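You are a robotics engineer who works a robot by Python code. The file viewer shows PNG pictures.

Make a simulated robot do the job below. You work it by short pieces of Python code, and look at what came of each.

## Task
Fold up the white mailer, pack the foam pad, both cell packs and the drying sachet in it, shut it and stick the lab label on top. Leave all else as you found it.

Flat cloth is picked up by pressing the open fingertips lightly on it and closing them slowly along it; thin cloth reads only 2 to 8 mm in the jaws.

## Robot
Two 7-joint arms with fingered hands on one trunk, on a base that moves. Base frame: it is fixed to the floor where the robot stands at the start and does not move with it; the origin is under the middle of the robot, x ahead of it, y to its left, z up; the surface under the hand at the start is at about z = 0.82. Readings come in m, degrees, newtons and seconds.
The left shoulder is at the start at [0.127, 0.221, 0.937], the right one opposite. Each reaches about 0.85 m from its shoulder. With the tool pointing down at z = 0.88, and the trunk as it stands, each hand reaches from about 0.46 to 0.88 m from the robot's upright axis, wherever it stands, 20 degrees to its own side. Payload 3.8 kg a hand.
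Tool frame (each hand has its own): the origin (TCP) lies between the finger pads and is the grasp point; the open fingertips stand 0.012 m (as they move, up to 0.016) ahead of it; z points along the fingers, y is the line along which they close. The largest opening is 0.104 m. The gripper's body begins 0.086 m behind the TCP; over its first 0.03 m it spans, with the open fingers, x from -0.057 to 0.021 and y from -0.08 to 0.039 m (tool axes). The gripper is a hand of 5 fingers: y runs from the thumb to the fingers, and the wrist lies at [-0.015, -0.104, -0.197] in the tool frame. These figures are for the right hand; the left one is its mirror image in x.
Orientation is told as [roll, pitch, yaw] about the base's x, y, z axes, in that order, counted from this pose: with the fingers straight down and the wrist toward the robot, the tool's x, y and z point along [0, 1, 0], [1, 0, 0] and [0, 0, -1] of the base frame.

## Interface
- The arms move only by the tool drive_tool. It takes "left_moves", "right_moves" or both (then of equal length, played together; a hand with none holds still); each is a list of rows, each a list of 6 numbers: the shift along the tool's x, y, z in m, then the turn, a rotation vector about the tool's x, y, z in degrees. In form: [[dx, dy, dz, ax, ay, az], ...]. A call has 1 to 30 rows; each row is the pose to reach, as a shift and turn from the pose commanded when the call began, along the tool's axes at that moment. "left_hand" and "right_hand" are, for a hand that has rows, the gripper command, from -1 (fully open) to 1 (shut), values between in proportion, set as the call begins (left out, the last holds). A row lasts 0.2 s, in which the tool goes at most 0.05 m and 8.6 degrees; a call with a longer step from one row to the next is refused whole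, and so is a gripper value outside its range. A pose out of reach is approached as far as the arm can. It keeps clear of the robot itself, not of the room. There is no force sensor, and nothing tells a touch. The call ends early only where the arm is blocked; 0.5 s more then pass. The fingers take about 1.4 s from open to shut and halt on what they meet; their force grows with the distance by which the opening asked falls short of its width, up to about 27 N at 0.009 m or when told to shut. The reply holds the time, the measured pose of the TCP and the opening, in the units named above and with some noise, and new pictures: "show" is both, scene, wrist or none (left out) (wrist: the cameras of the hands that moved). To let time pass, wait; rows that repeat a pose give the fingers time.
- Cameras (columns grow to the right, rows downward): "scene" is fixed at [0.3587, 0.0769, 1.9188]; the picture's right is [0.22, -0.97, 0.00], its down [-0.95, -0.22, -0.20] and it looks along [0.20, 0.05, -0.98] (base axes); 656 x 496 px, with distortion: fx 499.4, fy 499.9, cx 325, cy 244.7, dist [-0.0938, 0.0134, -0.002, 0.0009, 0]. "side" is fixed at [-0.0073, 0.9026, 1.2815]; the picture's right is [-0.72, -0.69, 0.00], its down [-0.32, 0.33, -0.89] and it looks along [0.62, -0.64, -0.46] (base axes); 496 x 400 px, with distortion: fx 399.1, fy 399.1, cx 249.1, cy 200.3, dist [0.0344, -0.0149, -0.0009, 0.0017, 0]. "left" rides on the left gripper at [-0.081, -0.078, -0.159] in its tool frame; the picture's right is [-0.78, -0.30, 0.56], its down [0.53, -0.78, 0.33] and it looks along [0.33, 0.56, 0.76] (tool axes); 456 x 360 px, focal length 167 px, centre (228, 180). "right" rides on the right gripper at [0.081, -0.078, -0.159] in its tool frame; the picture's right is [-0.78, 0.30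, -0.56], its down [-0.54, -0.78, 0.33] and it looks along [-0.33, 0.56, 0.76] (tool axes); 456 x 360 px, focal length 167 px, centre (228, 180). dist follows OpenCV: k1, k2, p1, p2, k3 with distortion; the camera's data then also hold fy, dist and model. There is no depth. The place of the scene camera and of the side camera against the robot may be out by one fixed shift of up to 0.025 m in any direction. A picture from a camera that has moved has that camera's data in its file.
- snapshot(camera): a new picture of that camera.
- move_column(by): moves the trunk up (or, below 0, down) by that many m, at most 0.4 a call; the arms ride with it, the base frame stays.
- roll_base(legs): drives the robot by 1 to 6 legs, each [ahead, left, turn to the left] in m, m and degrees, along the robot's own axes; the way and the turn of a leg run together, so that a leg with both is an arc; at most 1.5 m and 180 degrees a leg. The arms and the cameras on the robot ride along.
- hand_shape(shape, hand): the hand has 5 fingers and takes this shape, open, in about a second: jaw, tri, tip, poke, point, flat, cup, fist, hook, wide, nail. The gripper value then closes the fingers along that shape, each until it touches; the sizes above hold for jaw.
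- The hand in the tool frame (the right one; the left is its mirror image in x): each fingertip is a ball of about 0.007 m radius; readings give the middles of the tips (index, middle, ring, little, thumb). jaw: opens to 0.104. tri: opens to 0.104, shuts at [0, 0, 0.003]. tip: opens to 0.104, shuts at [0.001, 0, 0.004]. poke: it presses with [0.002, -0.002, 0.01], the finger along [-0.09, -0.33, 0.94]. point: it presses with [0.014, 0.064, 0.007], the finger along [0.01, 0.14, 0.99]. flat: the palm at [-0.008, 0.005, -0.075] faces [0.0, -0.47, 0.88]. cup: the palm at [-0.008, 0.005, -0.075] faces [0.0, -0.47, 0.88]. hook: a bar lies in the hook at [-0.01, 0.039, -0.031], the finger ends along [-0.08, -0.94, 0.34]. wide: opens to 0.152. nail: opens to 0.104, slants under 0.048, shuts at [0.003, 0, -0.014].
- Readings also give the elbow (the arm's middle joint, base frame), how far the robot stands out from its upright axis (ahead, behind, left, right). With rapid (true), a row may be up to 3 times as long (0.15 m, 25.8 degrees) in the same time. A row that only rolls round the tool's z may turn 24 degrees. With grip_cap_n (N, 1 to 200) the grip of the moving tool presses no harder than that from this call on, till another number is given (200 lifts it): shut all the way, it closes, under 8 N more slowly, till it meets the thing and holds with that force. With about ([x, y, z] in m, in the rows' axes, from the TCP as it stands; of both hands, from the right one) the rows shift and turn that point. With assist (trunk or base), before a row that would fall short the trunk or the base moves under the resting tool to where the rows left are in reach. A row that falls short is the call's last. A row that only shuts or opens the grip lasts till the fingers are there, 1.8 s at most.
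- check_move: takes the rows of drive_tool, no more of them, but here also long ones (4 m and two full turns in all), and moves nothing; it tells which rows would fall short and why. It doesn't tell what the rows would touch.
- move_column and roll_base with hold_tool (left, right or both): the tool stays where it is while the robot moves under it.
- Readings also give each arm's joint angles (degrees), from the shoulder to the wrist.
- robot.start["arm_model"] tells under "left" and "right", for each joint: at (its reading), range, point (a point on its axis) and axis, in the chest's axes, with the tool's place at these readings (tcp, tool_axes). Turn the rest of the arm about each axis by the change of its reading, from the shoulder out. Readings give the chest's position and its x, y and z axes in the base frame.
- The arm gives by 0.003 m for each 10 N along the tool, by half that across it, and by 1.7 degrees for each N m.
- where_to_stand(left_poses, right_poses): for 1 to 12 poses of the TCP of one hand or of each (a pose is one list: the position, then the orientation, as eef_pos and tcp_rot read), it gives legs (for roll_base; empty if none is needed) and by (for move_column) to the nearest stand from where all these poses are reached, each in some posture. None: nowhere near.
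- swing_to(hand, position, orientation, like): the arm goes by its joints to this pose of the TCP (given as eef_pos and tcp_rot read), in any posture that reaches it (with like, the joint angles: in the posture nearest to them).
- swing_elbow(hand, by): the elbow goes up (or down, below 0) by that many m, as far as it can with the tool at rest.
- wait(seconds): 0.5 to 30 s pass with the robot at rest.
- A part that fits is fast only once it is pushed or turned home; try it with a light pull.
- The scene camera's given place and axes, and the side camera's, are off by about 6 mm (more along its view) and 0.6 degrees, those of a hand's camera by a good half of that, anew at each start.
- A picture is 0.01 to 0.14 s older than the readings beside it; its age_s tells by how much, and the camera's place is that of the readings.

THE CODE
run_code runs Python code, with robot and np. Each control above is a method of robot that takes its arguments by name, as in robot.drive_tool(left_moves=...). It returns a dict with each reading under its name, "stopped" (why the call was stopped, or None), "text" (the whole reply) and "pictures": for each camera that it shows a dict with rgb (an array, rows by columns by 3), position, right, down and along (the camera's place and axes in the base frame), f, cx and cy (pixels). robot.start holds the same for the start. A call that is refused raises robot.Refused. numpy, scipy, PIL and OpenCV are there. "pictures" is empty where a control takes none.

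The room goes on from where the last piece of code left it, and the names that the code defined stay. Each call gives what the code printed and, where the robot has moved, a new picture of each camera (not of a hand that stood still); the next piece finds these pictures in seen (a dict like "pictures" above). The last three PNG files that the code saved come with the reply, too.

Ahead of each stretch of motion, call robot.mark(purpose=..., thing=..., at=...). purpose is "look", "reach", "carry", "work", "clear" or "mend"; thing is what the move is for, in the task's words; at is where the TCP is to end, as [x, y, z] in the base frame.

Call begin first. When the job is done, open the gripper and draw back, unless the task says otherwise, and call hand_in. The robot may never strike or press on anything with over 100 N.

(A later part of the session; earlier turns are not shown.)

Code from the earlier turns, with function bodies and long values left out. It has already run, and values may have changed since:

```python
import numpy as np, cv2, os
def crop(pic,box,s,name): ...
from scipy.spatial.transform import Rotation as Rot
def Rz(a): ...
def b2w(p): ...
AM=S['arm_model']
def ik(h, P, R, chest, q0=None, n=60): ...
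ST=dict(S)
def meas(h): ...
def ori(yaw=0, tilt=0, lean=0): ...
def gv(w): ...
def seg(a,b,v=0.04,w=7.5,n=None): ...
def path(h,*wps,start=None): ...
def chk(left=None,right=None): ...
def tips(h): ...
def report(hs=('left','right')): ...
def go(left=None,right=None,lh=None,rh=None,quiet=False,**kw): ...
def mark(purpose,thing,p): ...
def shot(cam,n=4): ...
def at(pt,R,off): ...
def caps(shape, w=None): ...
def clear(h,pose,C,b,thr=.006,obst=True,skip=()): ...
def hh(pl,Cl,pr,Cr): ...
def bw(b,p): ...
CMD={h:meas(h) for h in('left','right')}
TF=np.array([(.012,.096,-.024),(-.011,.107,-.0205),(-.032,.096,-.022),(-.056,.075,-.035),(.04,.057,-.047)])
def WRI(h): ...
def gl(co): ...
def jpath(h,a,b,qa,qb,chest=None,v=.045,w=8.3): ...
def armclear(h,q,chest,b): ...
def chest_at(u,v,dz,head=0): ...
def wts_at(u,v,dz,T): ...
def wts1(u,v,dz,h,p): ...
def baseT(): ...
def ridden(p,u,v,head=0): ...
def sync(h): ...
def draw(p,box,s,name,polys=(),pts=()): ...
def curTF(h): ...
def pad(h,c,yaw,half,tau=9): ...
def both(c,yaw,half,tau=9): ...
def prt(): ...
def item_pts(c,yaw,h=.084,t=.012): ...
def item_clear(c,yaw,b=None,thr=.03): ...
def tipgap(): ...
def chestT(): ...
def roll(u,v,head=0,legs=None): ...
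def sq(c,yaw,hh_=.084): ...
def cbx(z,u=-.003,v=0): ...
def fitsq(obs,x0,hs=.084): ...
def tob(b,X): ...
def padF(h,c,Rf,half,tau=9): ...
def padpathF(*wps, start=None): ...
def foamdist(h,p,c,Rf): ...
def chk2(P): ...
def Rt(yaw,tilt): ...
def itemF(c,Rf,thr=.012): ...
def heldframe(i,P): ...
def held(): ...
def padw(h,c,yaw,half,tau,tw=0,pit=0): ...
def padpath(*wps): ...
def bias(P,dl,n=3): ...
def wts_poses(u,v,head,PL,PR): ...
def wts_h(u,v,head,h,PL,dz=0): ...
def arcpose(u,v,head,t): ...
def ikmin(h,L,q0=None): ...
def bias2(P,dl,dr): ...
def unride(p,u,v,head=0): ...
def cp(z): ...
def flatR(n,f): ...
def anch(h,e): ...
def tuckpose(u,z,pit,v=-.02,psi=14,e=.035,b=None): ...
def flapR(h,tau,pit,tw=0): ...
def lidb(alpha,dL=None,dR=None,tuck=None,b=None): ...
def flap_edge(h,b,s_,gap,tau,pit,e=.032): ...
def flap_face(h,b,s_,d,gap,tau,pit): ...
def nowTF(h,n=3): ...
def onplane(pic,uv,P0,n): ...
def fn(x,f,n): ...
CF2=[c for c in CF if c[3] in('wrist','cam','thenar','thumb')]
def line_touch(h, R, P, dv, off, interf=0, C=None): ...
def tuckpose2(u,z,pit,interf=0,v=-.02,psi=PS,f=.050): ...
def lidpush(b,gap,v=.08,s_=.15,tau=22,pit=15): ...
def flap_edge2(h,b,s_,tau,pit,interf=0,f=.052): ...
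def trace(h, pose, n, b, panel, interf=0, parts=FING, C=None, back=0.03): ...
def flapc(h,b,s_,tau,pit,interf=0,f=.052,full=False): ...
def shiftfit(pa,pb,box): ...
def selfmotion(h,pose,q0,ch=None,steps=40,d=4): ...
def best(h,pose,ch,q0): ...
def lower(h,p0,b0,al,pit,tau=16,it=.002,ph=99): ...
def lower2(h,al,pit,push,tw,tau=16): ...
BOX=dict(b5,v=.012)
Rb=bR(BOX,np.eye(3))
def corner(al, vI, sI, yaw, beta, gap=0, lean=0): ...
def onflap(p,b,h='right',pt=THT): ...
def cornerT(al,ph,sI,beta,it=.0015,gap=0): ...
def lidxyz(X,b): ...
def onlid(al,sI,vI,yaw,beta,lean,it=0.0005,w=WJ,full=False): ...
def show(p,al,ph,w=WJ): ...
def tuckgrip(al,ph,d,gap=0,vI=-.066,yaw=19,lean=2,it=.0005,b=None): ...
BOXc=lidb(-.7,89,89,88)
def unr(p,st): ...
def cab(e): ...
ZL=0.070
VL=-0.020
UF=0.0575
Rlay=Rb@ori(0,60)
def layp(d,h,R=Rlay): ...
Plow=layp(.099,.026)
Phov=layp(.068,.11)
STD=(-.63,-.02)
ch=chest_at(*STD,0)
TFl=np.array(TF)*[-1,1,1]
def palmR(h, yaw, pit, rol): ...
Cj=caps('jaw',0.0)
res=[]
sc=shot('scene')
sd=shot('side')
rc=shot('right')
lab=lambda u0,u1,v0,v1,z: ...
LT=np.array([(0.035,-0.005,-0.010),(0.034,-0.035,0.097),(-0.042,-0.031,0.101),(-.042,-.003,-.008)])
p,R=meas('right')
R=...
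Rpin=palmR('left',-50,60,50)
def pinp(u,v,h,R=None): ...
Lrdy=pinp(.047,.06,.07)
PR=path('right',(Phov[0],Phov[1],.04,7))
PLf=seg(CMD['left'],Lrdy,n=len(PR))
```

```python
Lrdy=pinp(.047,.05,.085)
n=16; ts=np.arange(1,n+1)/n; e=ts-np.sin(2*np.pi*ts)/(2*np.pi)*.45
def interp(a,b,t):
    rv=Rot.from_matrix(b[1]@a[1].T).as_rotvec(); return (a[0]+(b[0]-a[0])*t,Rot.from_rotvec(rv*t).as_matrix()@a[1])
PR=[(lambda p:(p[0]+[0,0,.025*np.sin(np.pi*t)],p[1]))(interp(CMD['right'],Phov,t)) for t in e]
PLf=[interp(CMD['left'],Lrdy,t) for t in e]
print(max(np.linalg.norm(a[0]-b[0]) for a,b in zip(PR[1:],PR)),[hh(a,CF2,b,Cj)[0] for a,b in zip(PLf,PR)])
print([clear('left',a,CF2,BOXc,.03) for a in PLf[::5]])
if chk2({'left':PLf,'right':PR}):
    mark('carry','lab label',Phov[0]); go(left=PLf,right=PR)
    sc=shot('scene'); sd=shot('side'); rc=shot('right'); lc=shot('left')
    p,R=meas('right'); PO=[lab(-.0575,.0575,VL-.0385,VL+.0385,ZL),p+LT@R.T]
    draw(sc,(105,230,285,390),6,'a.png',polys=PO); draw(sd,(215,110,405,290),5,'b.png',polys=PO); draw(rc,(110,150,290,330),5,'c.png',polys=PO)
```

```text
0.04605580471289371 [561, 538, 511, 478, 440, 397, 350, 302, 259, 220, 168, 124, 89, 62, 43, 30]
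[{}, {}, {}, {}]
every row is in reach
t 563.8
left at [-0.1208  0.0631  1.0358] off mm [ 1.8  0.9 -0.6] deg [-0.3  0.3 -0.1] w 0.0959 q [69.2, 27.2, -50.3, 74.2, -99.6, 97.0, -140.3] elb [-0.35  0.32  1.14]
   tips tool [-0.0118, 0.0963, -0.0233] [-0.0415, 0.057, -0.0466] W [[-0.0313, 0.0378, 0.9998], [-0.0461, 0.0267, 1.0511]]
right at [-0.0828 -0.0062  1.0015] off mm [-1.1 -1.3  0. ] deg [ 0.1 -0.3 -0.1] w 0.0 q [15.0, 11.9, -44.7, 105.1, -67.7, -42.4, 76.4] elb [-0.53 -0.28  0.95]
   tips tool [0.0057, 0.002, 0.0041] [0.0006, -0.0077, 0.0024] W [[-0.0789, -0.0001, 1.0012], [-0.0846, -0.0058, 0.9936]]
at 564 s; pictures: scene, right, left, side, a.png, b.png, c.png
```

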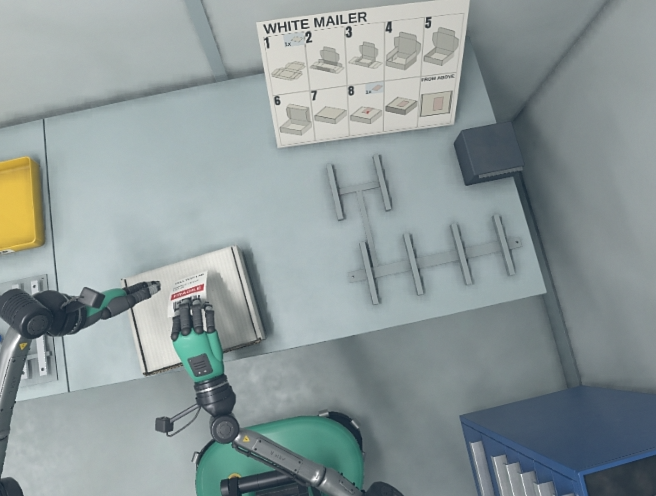

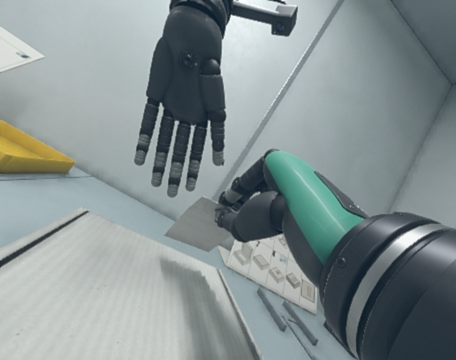

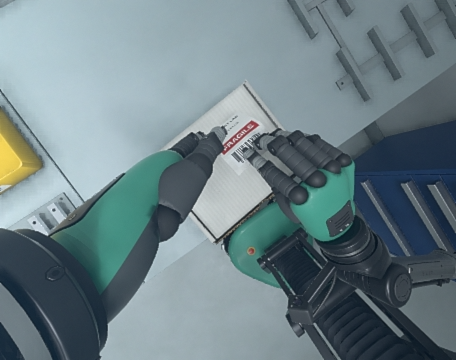

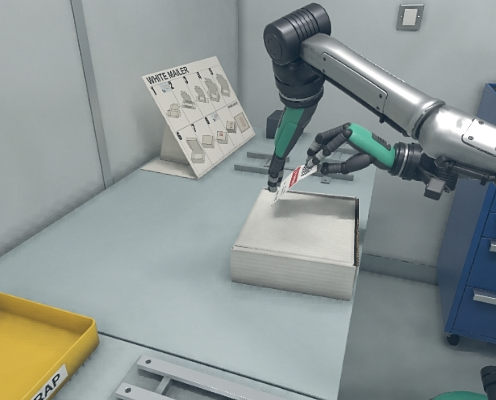

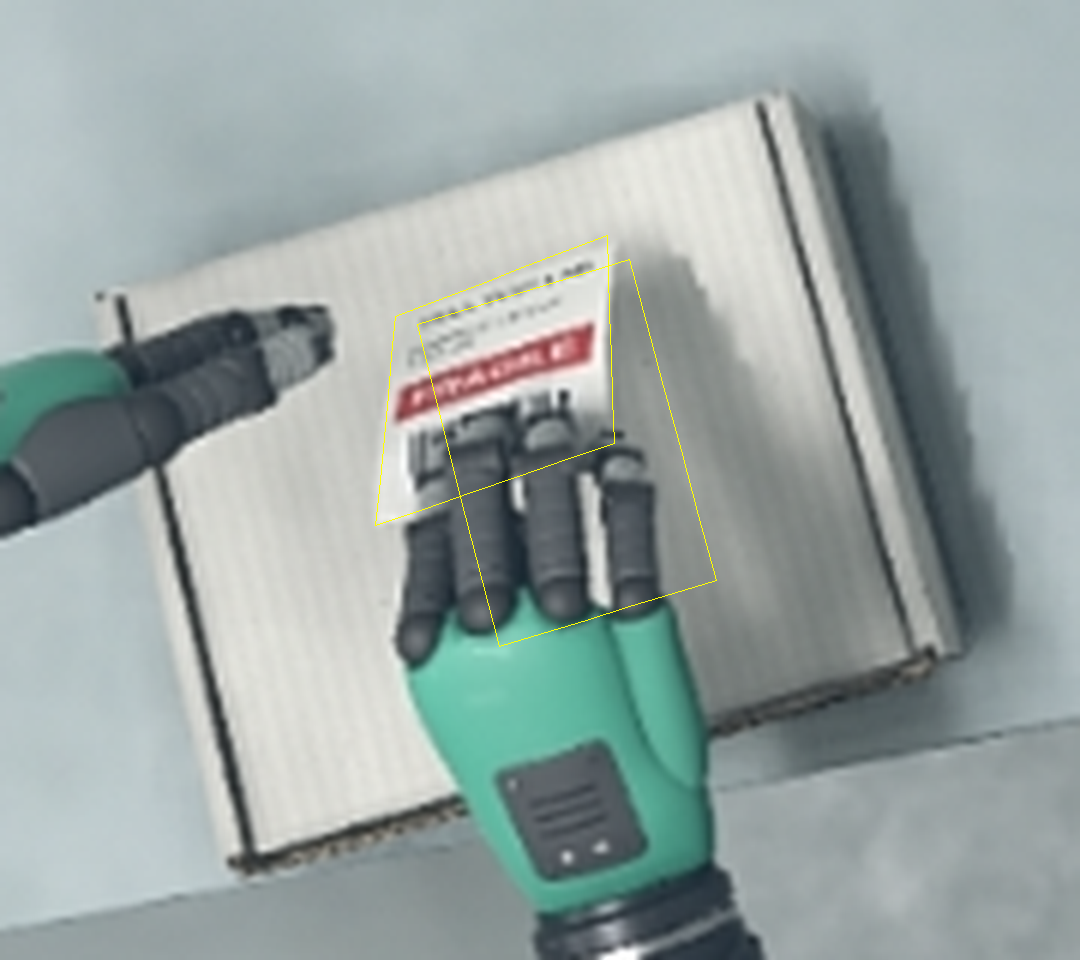

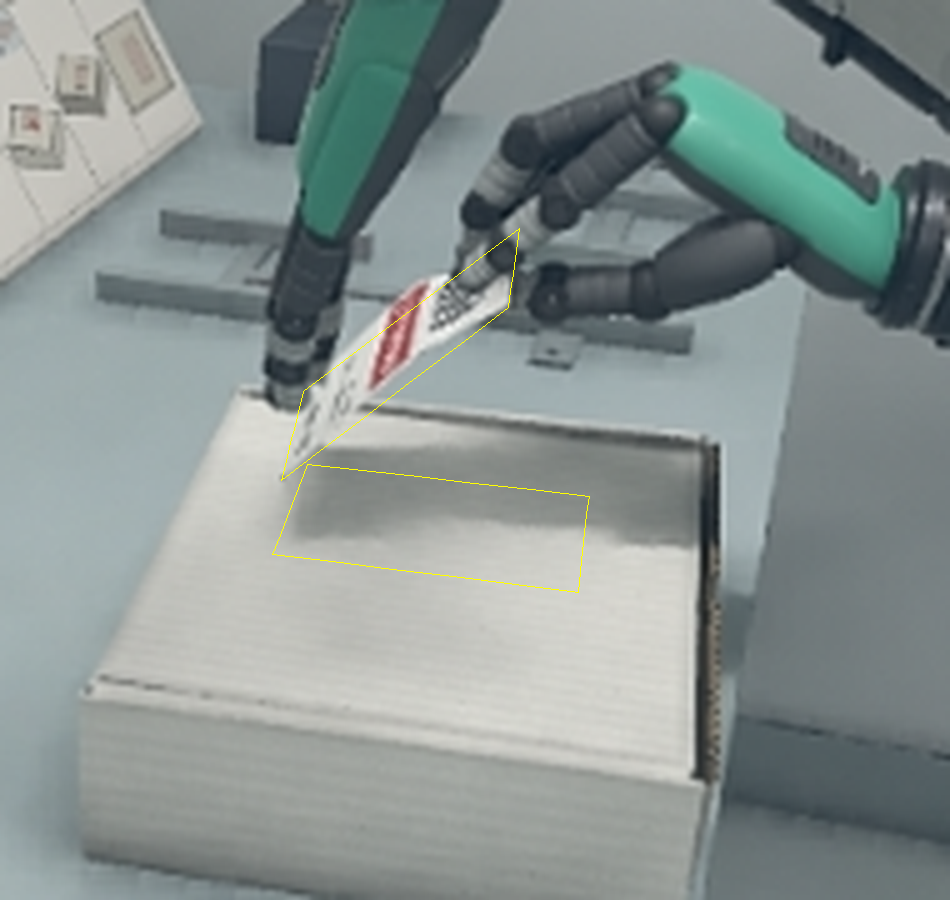

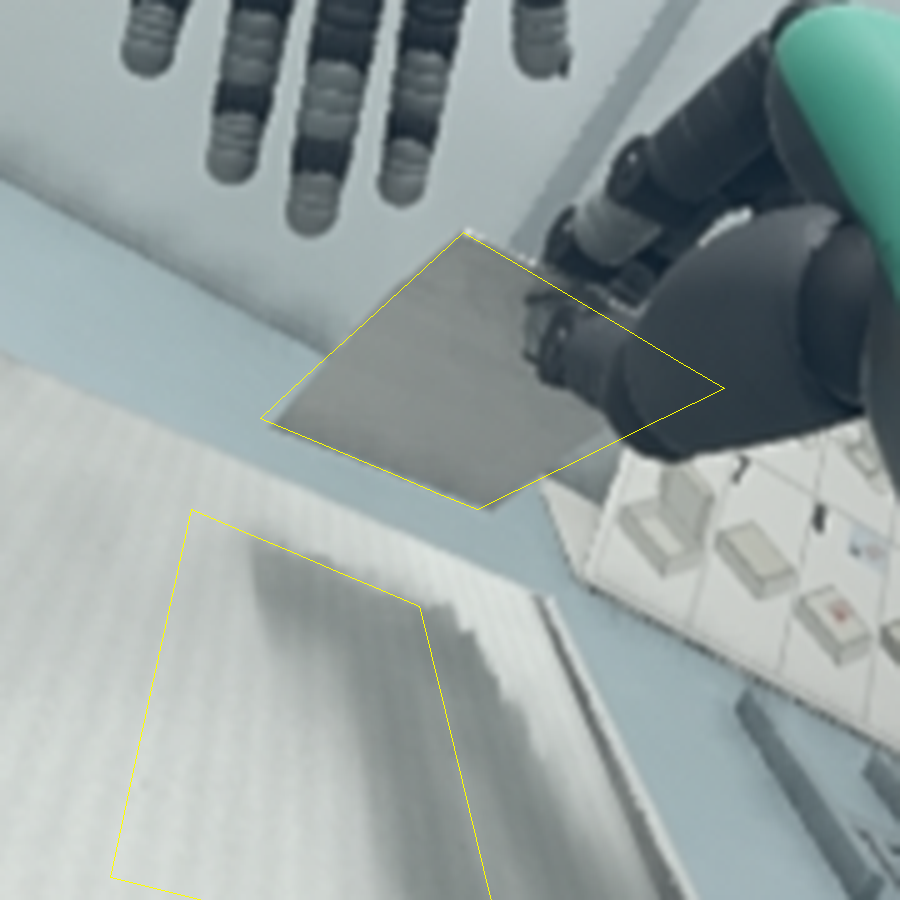

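```python
dv=np.array([.001,.001,0])
PR=[layp(d,h) for d,h in((.067,.098),(.067,.086),(.068,.078),(.074,.072),(.080,.066),(.0855,.0595),(.090,.053),(.094,.0465),(.097,.040),(.099,.034),(.100,.029),(.1005,.026))]
PR=[(p+dv,R) for p,R in PR]
n=len(PR); PLf=[]
for i in range(n):
    t=max(0,(i+1-3)/(n-3)); t=t*t*(3-2*t)
    PLf.append(pinp(.047-.004*t,.05+(VL-.05)*t,.085-.065*t))
print([hh(a,CF2,b,Cj)[0] for a,b in zip(PLf,PR)])
print(clear('right',PR[-1],Cj,BOXc,.015))
if chk2({'left':PLf,'right':PR}):
    mark('carry','lab label',PR[-1][0]); go(left=PLf,right=PR)
    sc=shot('scene'); sd=shot('side'); rc=shot('right'); lc=shot('left')
    PO=[lab(-.0575,.0575,VL-.0385,VL+.0385,ZL)]
    draw(sc,(105,230,285,390),6,'a.png',polys=PO); draw(sd,(235,150,385,270),7,'b.png',polys=PO); draw(rc,(130,150,290,280),6,'c.png',polys=PO)
```

```text
[32, 37, 42, 46, 49, 50, 49, 50, 51, 52, 53, 55]
{'thumb/lid': 10}
every row is in reach
t 567.2
left at [-0.1205 -0.0074  0.9711] off mm [-0.9  0.4 -0.3] deg [-0.2  0.3 -0.1] w 0.0959 q [66.4, 18.8, -55.7, 68.9, -104.3, 88.8, -138.8] elb [-0.35  0.28  1.12]
   tips tool [-0.0118, 0.0963, -0.0233] [-0.0415, 0.057, -0.0466] W [[-0.031, -0.0328, 0.9351], [-0.0459, -0.044, 0.9863]]
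right at [-0.1123 -0.0079  0.9179] off mm [ 0.8 -0.7  0.4] deg [ 0.1 -0.3 -0.1] w 0.0 q [9.9, 14.0, -48.7, 97.3, -85.3, -44.0, 96.2] elb [-0.55 -0.29  0.95]
   tips tool [0.0057, 0.002, 0.0041] [-0.0003, -0.0082, 0.0028] W [[-0.1083, -0.0018, 0.9176], [-0.1139, -0.0084, 0.9094]]
at 567 s; pictures: scene, right, left, side, a.png, b.png, c.png
```

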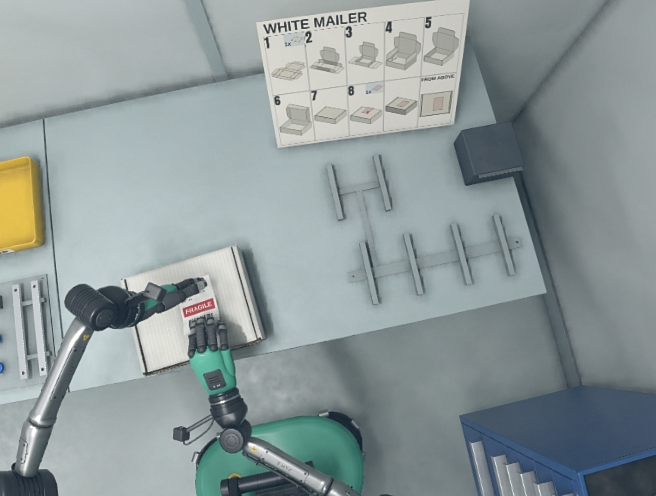

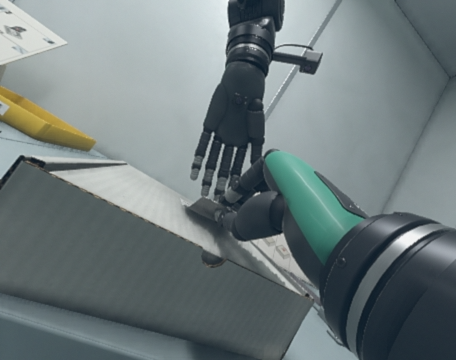

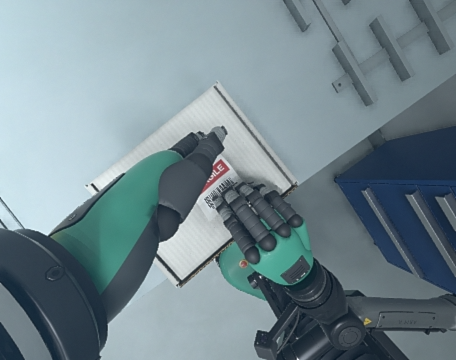

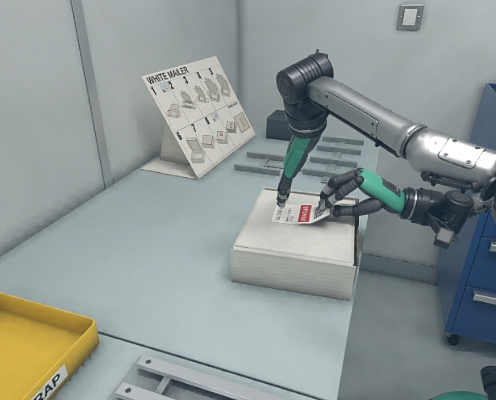

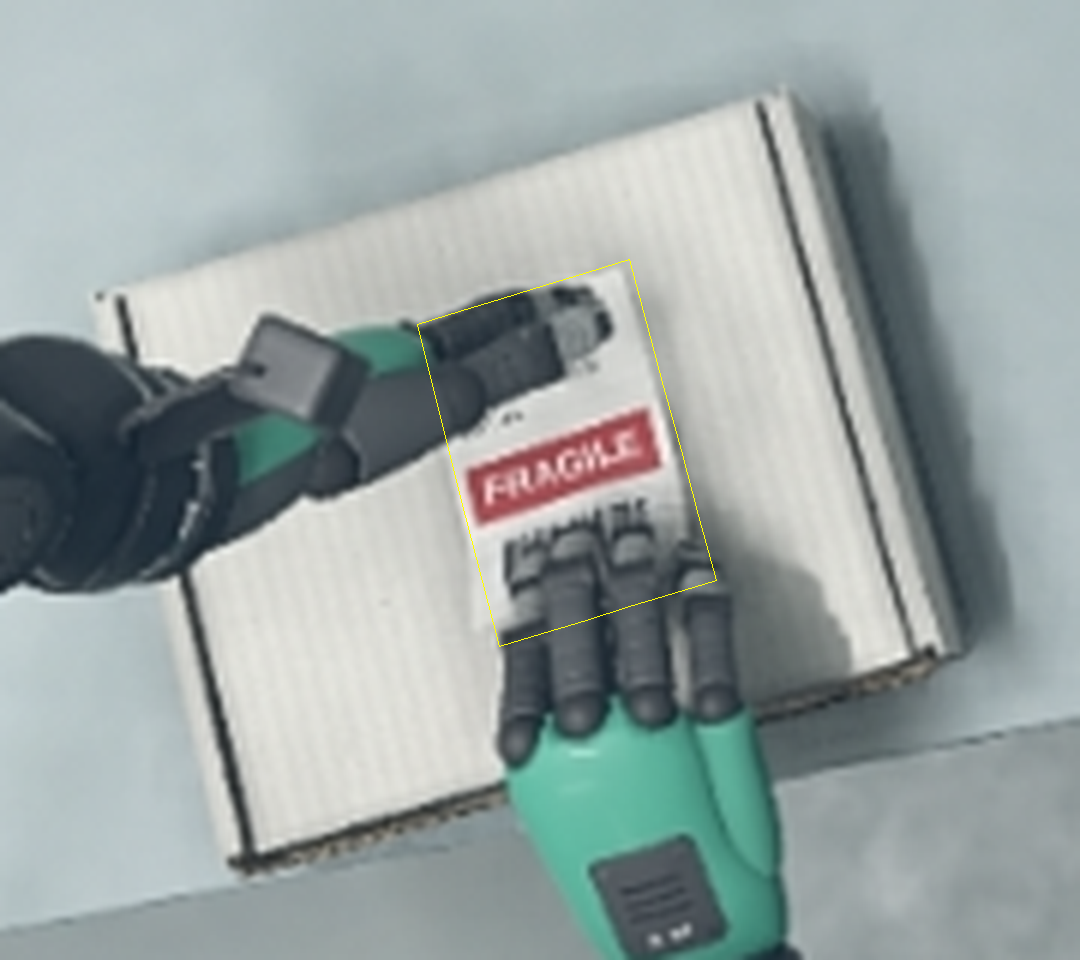

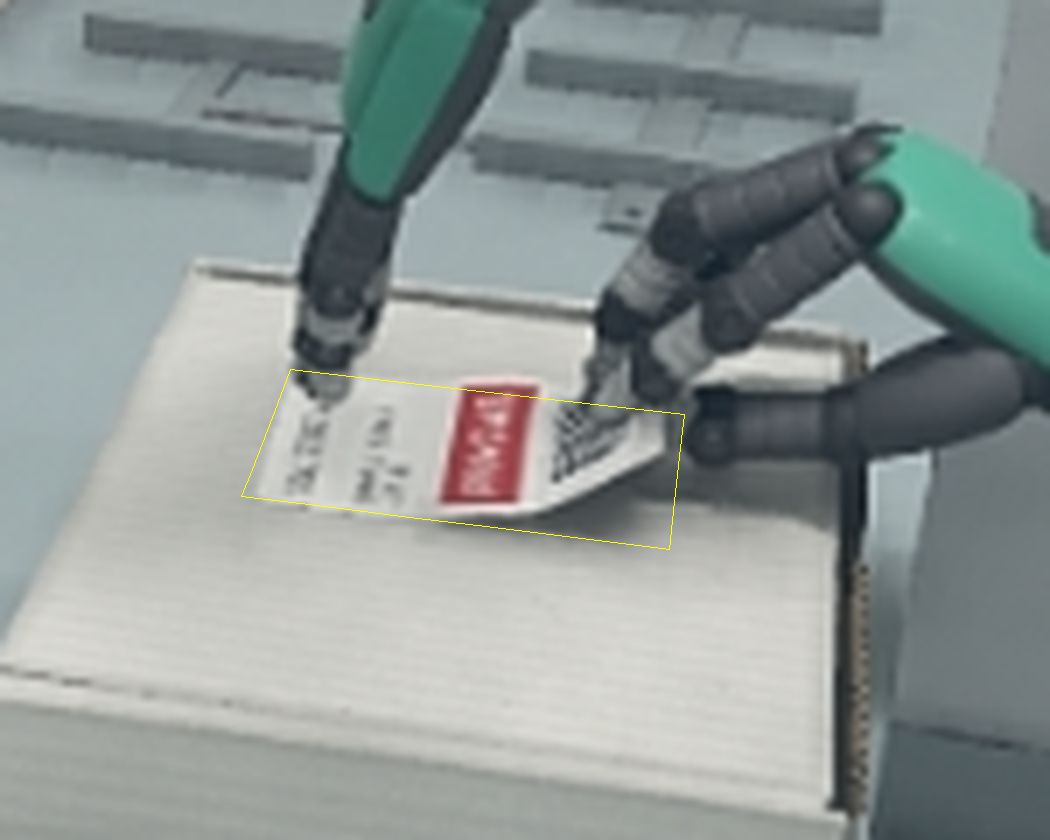

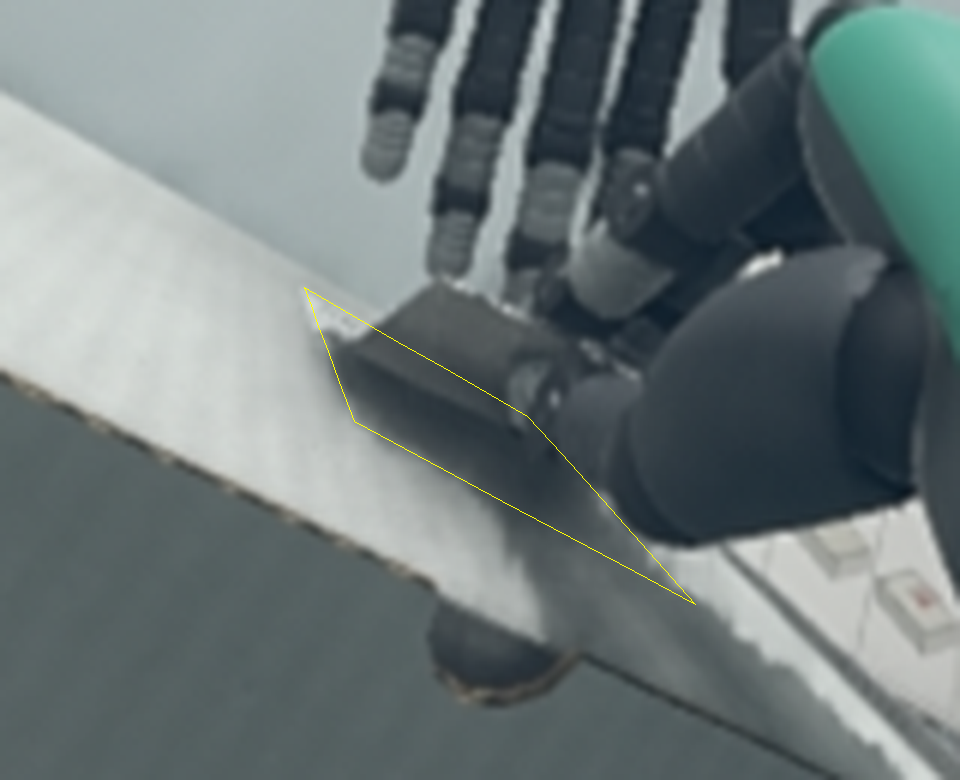

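```python
PLf=[pinp(.042,VL,h) for h in(.010,.003,-.001,-.004,-.004)]
mark('work','lab label',PLf[-1][0]); go(left=PLf)
print(ST['left_fingertips'], tob(BOX,tips('left')).round(4))
sd=shot('side'); rc=shot('right')
draw(sd,(235,150,385,270),7,'b.png',polys=PO); draw(rc,(130,150,290,280),6,'c.png')
```

```text
t 568.7
left at [-0.1203 -0.0079  0.9506] off mm [0.4 0.  3.2] deg [-0.1 -0.6 -0.1] w 0.0959 q [64.6, 18.9, -56.8, 68.6, -105.5, 85.9, -139.6] elb [-0.35  0.27  1.11]
   tips tool [-0.0118, 0.0963, -0.0233] [-0.0415, 0.057, -0.0466] W [[-0.0302, -0.0331, 0.9159], [-0.0458, -0.0444, 0.9669]]
[[-0.0118, 0.0963, -0.0233], [0.0097, 0.1042, -0.0157], [0.0316, 0.0971, -0.0244], [0.055, 0.0751, -0.0359], [-0.0415, 0.057, -0.0466]] [[ 0.038  -0.0491  0.0944]
 [ 0.0406 -0.0336  0.0761]
 [ 0.0424 -0.0091  0.0781]
 [ 0.0349  0.0219  0.0901]
 [ 0.0213 -0.0588  0.1454]]
at 569 s; pictures: scene, left, side, b.png, c.png
```

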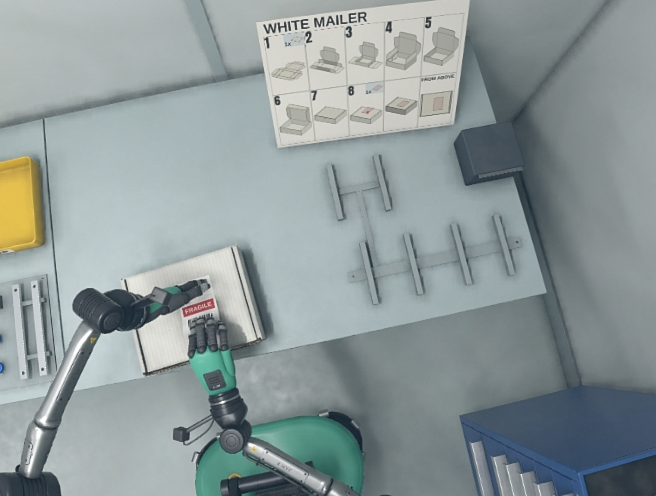

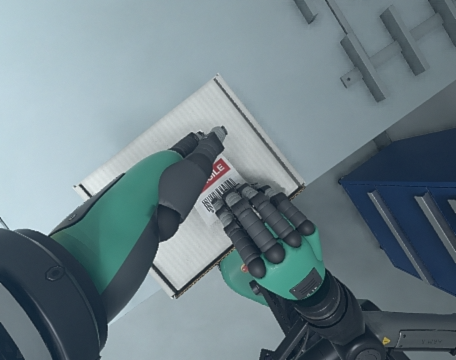

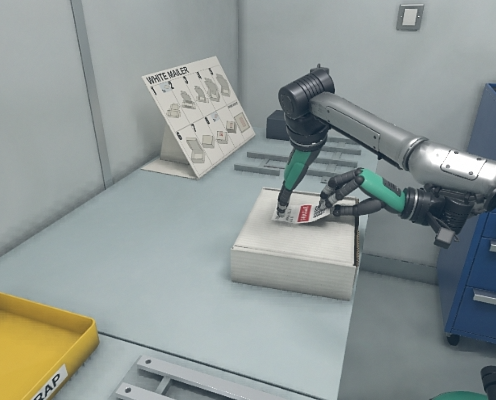

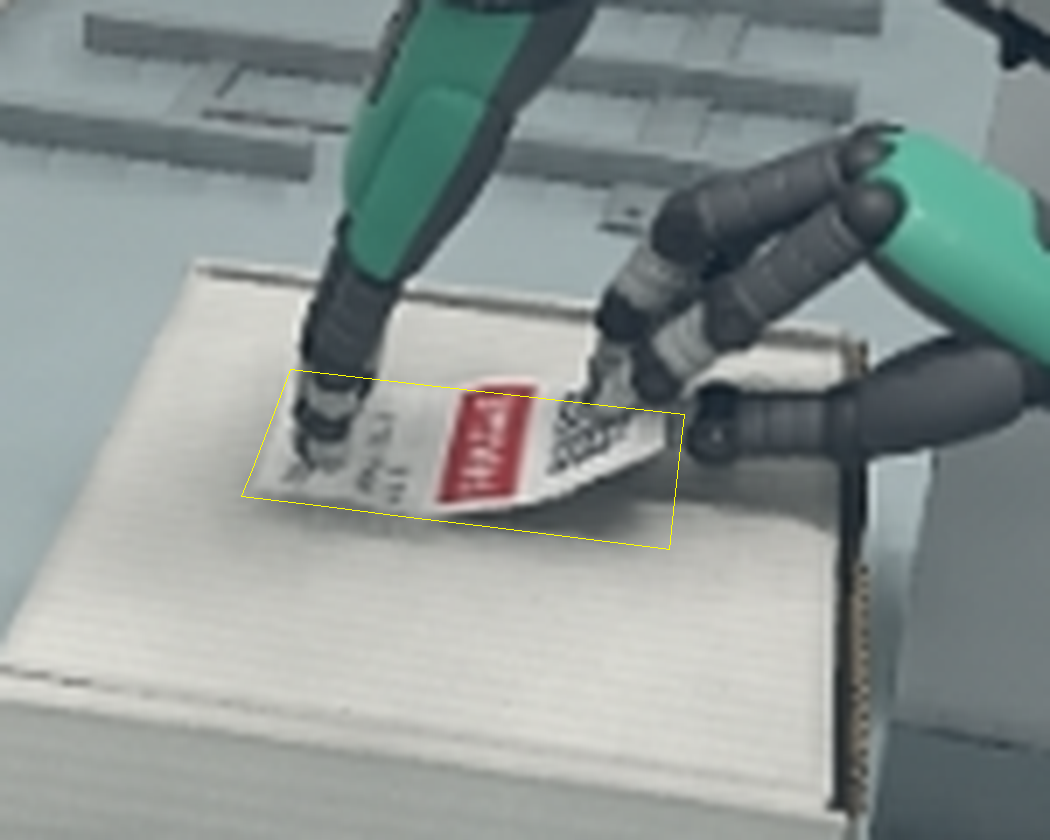

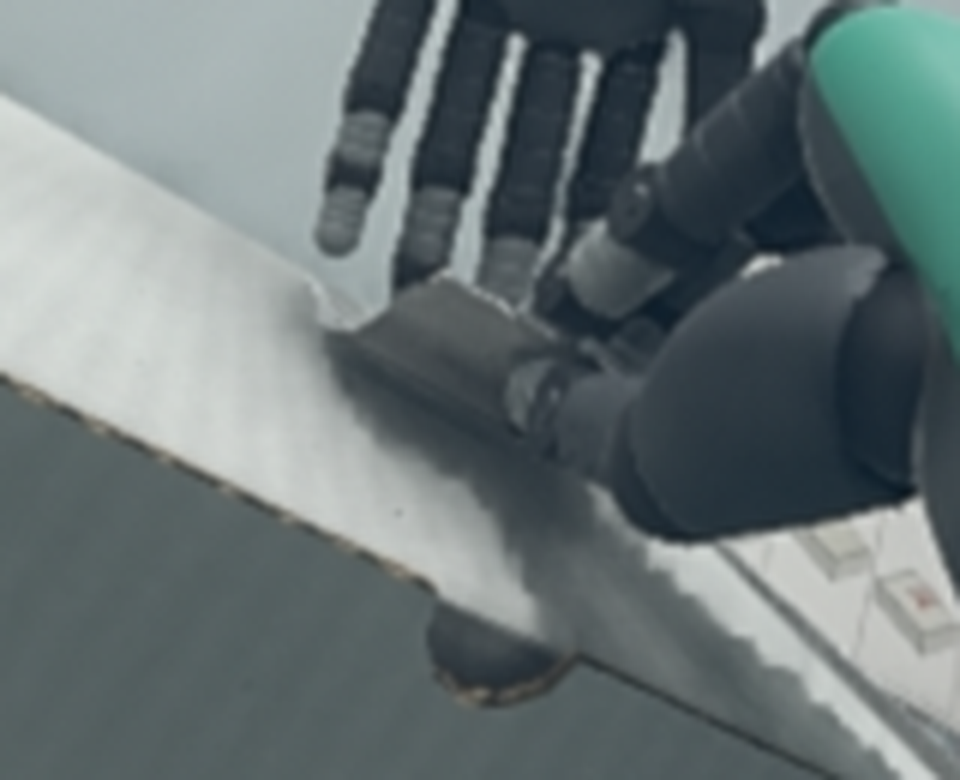

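```python
TFr=np.array(TF)
for pit,rol in((15,0),(15,4),(15,7),(20,6),(20,9)):
    R=palmR('right',15,pit,rol); X=TFr@R.T@Rb; print(pit,rol,((X-X[1])*1000).round().astype(int).tolist())
Rsm=palmR('right',15,15,5)
def smp(u,h,R=None,v=VL):
    R=Rsm if R is None else R
    X=TFr@R.T@Rb; off=np.array([X[1,0],(X[0,1]+X[3,1])/2,X[:4,2].mean()])
    return (bw(BOX,np.array([u,v,ZL+.007+h])-off),R)
Pwait=smp(-.035,.04)
print(tob(BOX,Pwait[0]).round(3), tob(BOX,CMD['right'][0]).round(3), np.degrees(Rot.from_matrix(Rsm@Rlay.T).magnitude()))
Co=caps('jaw',.016)
print(hh(CMD['left'],CF2,Pwait,CF2),hh(CMD['left'],CF2,Pwait,Co),clear('right',Pwait,Co,BOXc,.04),clear('right',Pwait,CF2,BOXc,.04))
Lhold=pinp(.05,.078,-.004)
for u in(.052,.02,-.02,-.05): print(u,hh(Lhold,CF2,smp(u,-.003),CF2),clear('right',smp(u,-.003),CF2,BOXc,.015))
```

```text
15 0 [[-17, 18, 0], [0, 0, 0], [-4, -23, 0], [-21, -51, 6], [-66, 36, 13]]
15 4 [[-17, 19, 1], [0, 0, 0], [-5, -23, -2], [-22, -51, 3], [-65, 36, 17]]
15 7 [[-16, 19, 3], [0, 0, 0], [-5, -23, -3], [-23, -51, 1], [-64, 36, 19]]
20 6 [[-16, 19, 3], [0, 0, 0], [-5, -23, -1], [-22, -51, 5], [-63, 37, 23]]
20 9 [[-16, 19, 4], [0, 0, 0], [-5, -23, -2], [-23, -51, 3], [-62, 37, 26]]
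[-0.133 -0.012  0.071] [-0.042 -0.015  0.096] 47.76980965638188
(54, 'thumb', 'ring') (96, 'thenar', 'middle') {'thumb/F': 30, 'middle/F': -1, 'index/F': 4, 'little/F': 8, 'ring/F': -2, 'ring/lid': 9, 'middle/lid': 9, 'index/lid': 15, 'little/lid': 14, 'ring/tuck': 9, 'middle/tuck': 9, 'index/tuck': 15, 'little/tuck': 14} {'ring/lid': 38, 'middle/lid': 40}
0.052 (25, 'index', 'index') {'thumb/lid': 11, 'middle/lid': -4, 'index/lid': -2, 'little/lid': -1, 'ring/lid': -6}
0.02 (42, 'index', 'index') {'thumb/lid': 11, 'middle/lid': -4, 'index/lid': -2, 'little/lid': -1, 'ring/lid': -6}
-0.02 (72, 'index', 'middle') {'thumb/lid': 12, 'middle/lid': -4, 'index/lid': -2, 'little/lid': -1, 'ring/lid': -5, 'thumb/tuck': 15}
-0.05 (96, 'index', 'middle') {'thumb/F': 13, 'ring/lid': -5, 'middle/lid': -3, 'index/lid': -1, 'little/lid': 0, 'little/tuck': 14}
at 569 s; pictures: none, as the robot has not moved
```

```python
PR=[layp(d,h,Rb@ori(0,t)) for d,h,t in((.1005,.027,60),(.101,.0285,60),(.102,.029,60),(.109,.029,60),(.120,.029,60),(.134,.032,58),(.147,.042,53),(.155,.057,47),(.158,.068,42))]
PR=[(p+dv,R) for p,R in PR]
print([clear('right',p,Co,BOXc,.012) for p in PR], hh(CMD['left'],CF2,PR[-1],CF2))
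chk(right=PR)
mark('clear','lab label',PR[-1][0]); go(right=PR,rh=gv(.016),grip_cap_n=200)
sc=shot('scene'); sd=shot('side'); rc=shot('right')
draw(sc,(105,230,285,390),6,'a.png',polys=PO); draw(sd,(235,150,385,270),7,'b.png',polys=PO); draw(rc,(110,150,290,300),5.5,'c.png')
```

```text
[{'thumb/lid': 4}, {'thumb/lid': 6}, {'thumb/lid': 6}, {'thumb/lid': 7, 'thumb/tuck': 11}, {'thumb/F': 11, 'thumb/lid': 7, 'thumb/tuck': 9}, {'thumb/lid': 10}, {}, {}, {}] (10, 'thenar', 'index')
right every row is in reach
right fingertips at the last pose, as now bent (base frame): [[0.289, 0.307, 0.958], [0.299, 0.293, 0.96], [0.304, 0.277, 0.961], [0.305, 0.26, 0.97], [0.285, 0.298, 0.952]]
t 571.1
right at [-0.1699 -0.0147  0.9596] off mm [ 0.4 -1.8  0.1] deg [0.1 0.  0.1] w 0.0163 q [3.9, 14.3, -45.7, 121.5, -47.4, -54.7, 54.2] elb [-0.58 -0.29  0.95]
   tips tool [0.006, 0.0154, 0.0038] [0.0003, -0.0182, 0.0026] W [[-0.1566, -0.0073, 0.9671], [-0.1817, -0.0155, 0.9455]]
at 571 s; pictures: scene, right, side, a.png, b.png, c.png
```

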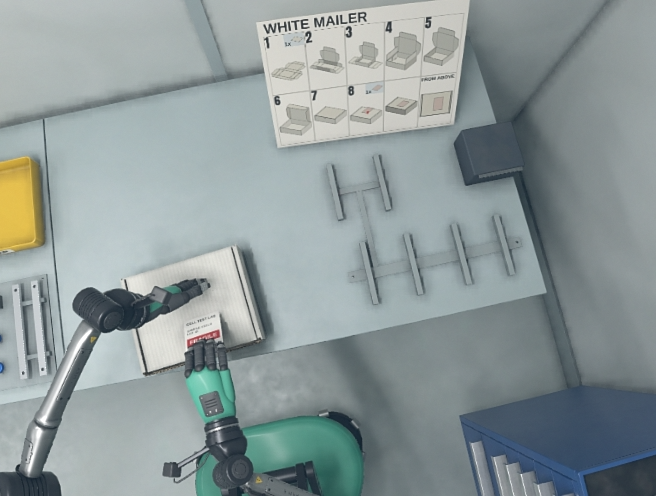

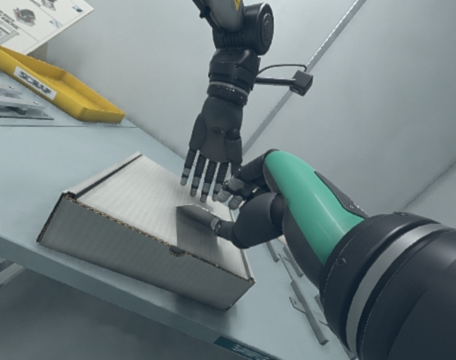

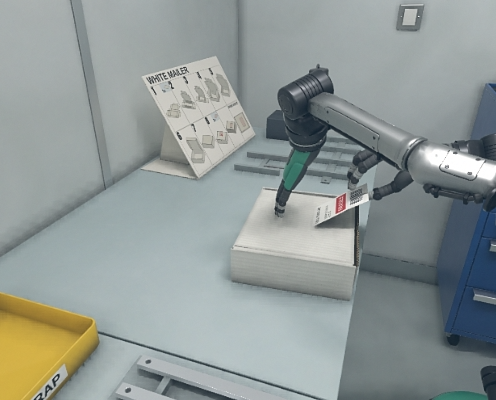

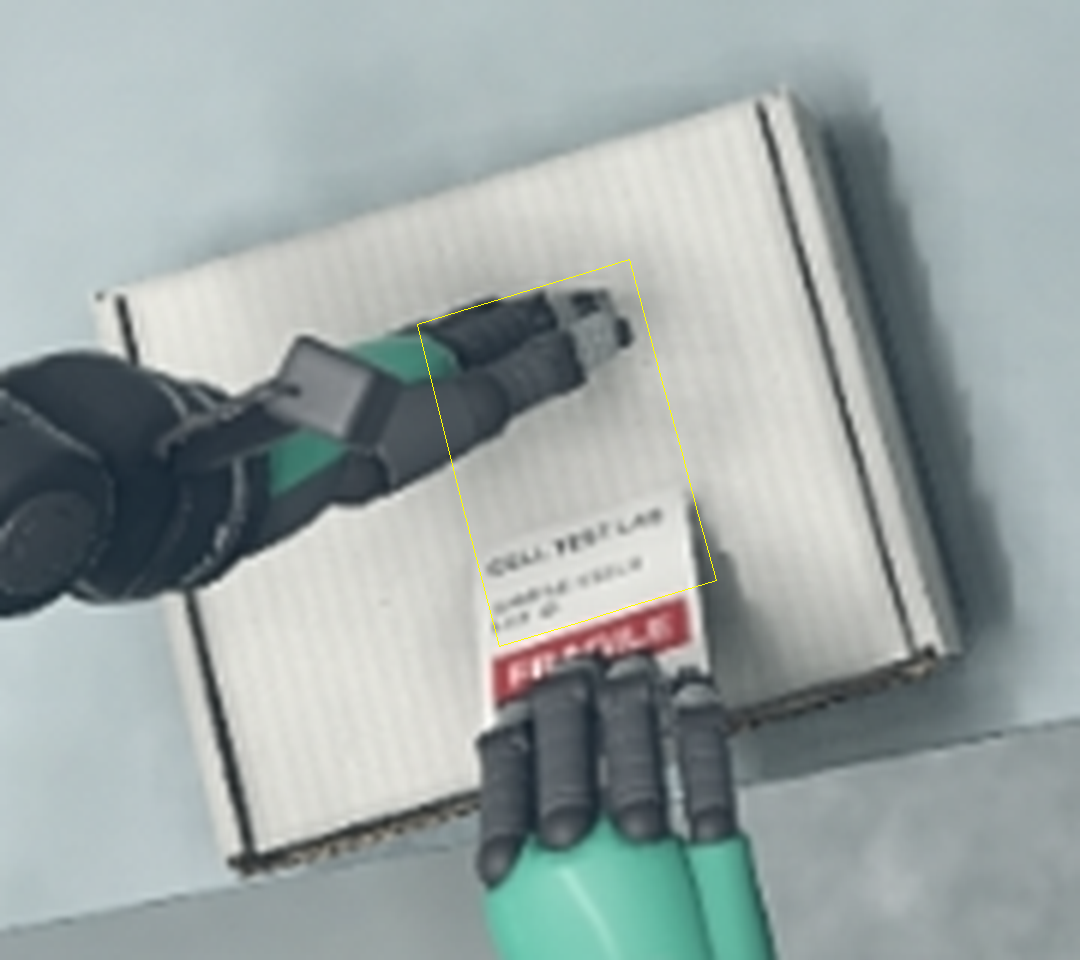

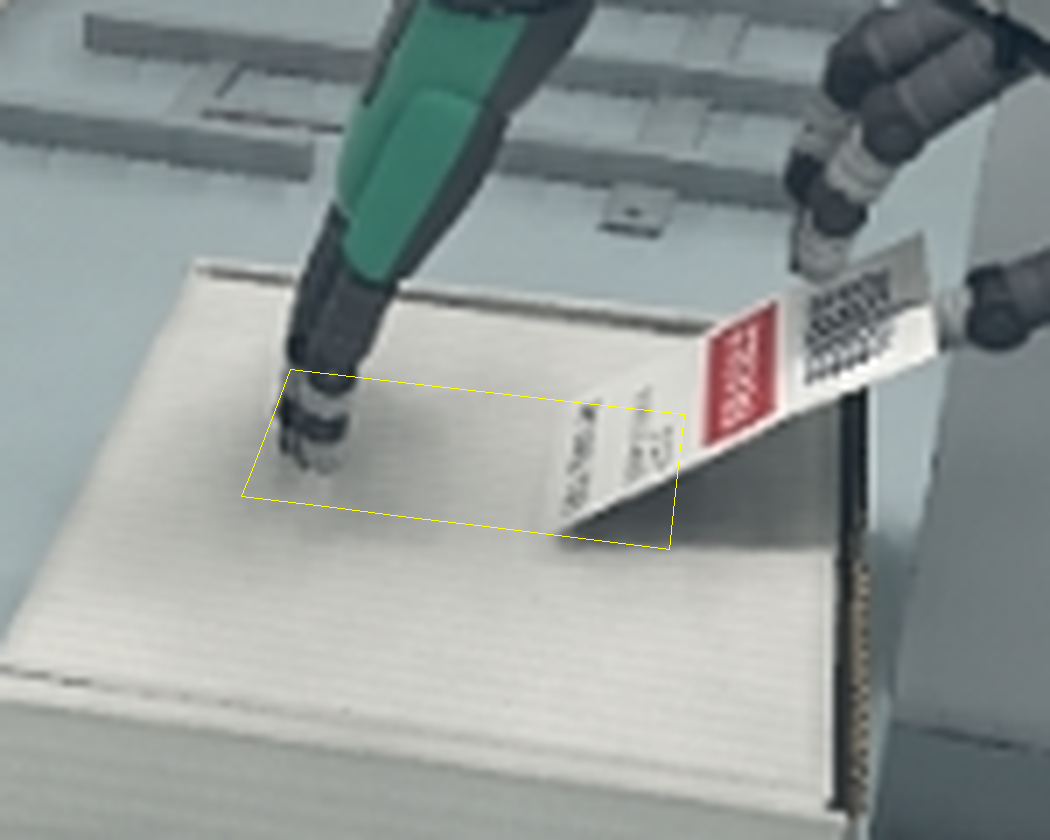

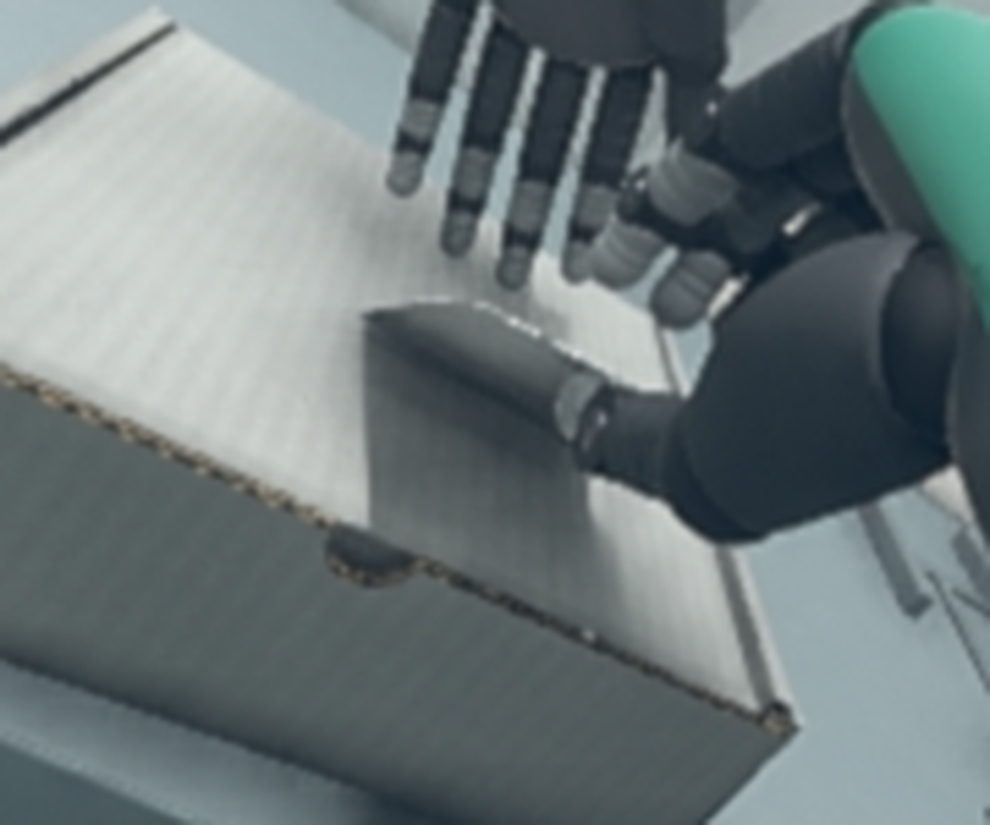

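```python
report(); print(ST['left_fingertips'], tob(BOX,tips('left')).round(4)); print(ST['right_fingertips'], tob(BOX,tips('right')).round(4))
lc=shot('left',6); sd=shot('side',8); rc=shot('right',8)
crop(sd,(305,165,395,235),12,'a.png'); crop(rc,(165,180,255,250),12,'b.png'); crop(lc,(170,110,320,270),6,'c.png')
```

```text
left at [-0.12   -0.0091  0.9494] off mm [ 0.7 -1.2  2. ] deg [-0.1 -0.7 -0.2] w 0.0959 q [64.6, 18.8, -56.7, 68.4, -105.5, 85.8, -139.9] elb [-0.35  0.27  1.11]
   tips tool [-0.0118, 0.0963, -0.0233] [-0.0415, 0.057, -0.0466] W [[-0.0298, -0.0345, 0.9149], [-0.0456, -0.0457, 0.9658]]
right at [-0.1699 -0.0147  0.9596] off mm [ 0.4 -1.8  0.1] deg [0.1 0.  0.1] w 0.0163 q [3.9, 14.3, -45.7, 121.5, -47.4, -54.7, 54.2] elb [-0.58 -0.29  0.95]
   tips tool [0.006, 0.0154, 0.0038] [0.0003, -0.0182, 0.0026] W [[-0.1566, -0.0073, 0.9671], [-0.1817, -0.0155, 0.9455]]
[[-0.0118, 0.0963, -0.0233], [0.0106, 0.1067, -0.0201], [0.0333, 0.0991, -0.0266], [0.055, 0.0751, -0.0359], [-0.0415, 0.057, -0.0466]] [[ 0.0382 -0.0505  0.0934]
 [ 0.0456 -0.0339  0.0764]
 [ 0.0458 -0.0091  0.0768]
 [ 0.0352  0.0205  0.089 ]
 [ 0.0214 -0.0602  0.1443]]
[[0.006, 0.0154, 0.0038], [-0.0108, 0.0153, 0.0043], [-0.026, 0.0157, 0.001], [-0.0422, 0.0166, -0.0117], [0.0003, -0.0182, 0.0026]] [[-0.0852 -0.0109  0.1456]
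 [-0.0849 -0.0277  0.1451]
 [-0.0868 -0.0429  0.1478]
 [-0.0946 -0.0591  0.1578]
 [-0.111  -0.0166  0.124 ]]
at 571 s; pictures: a.png, b.png, c.png
```

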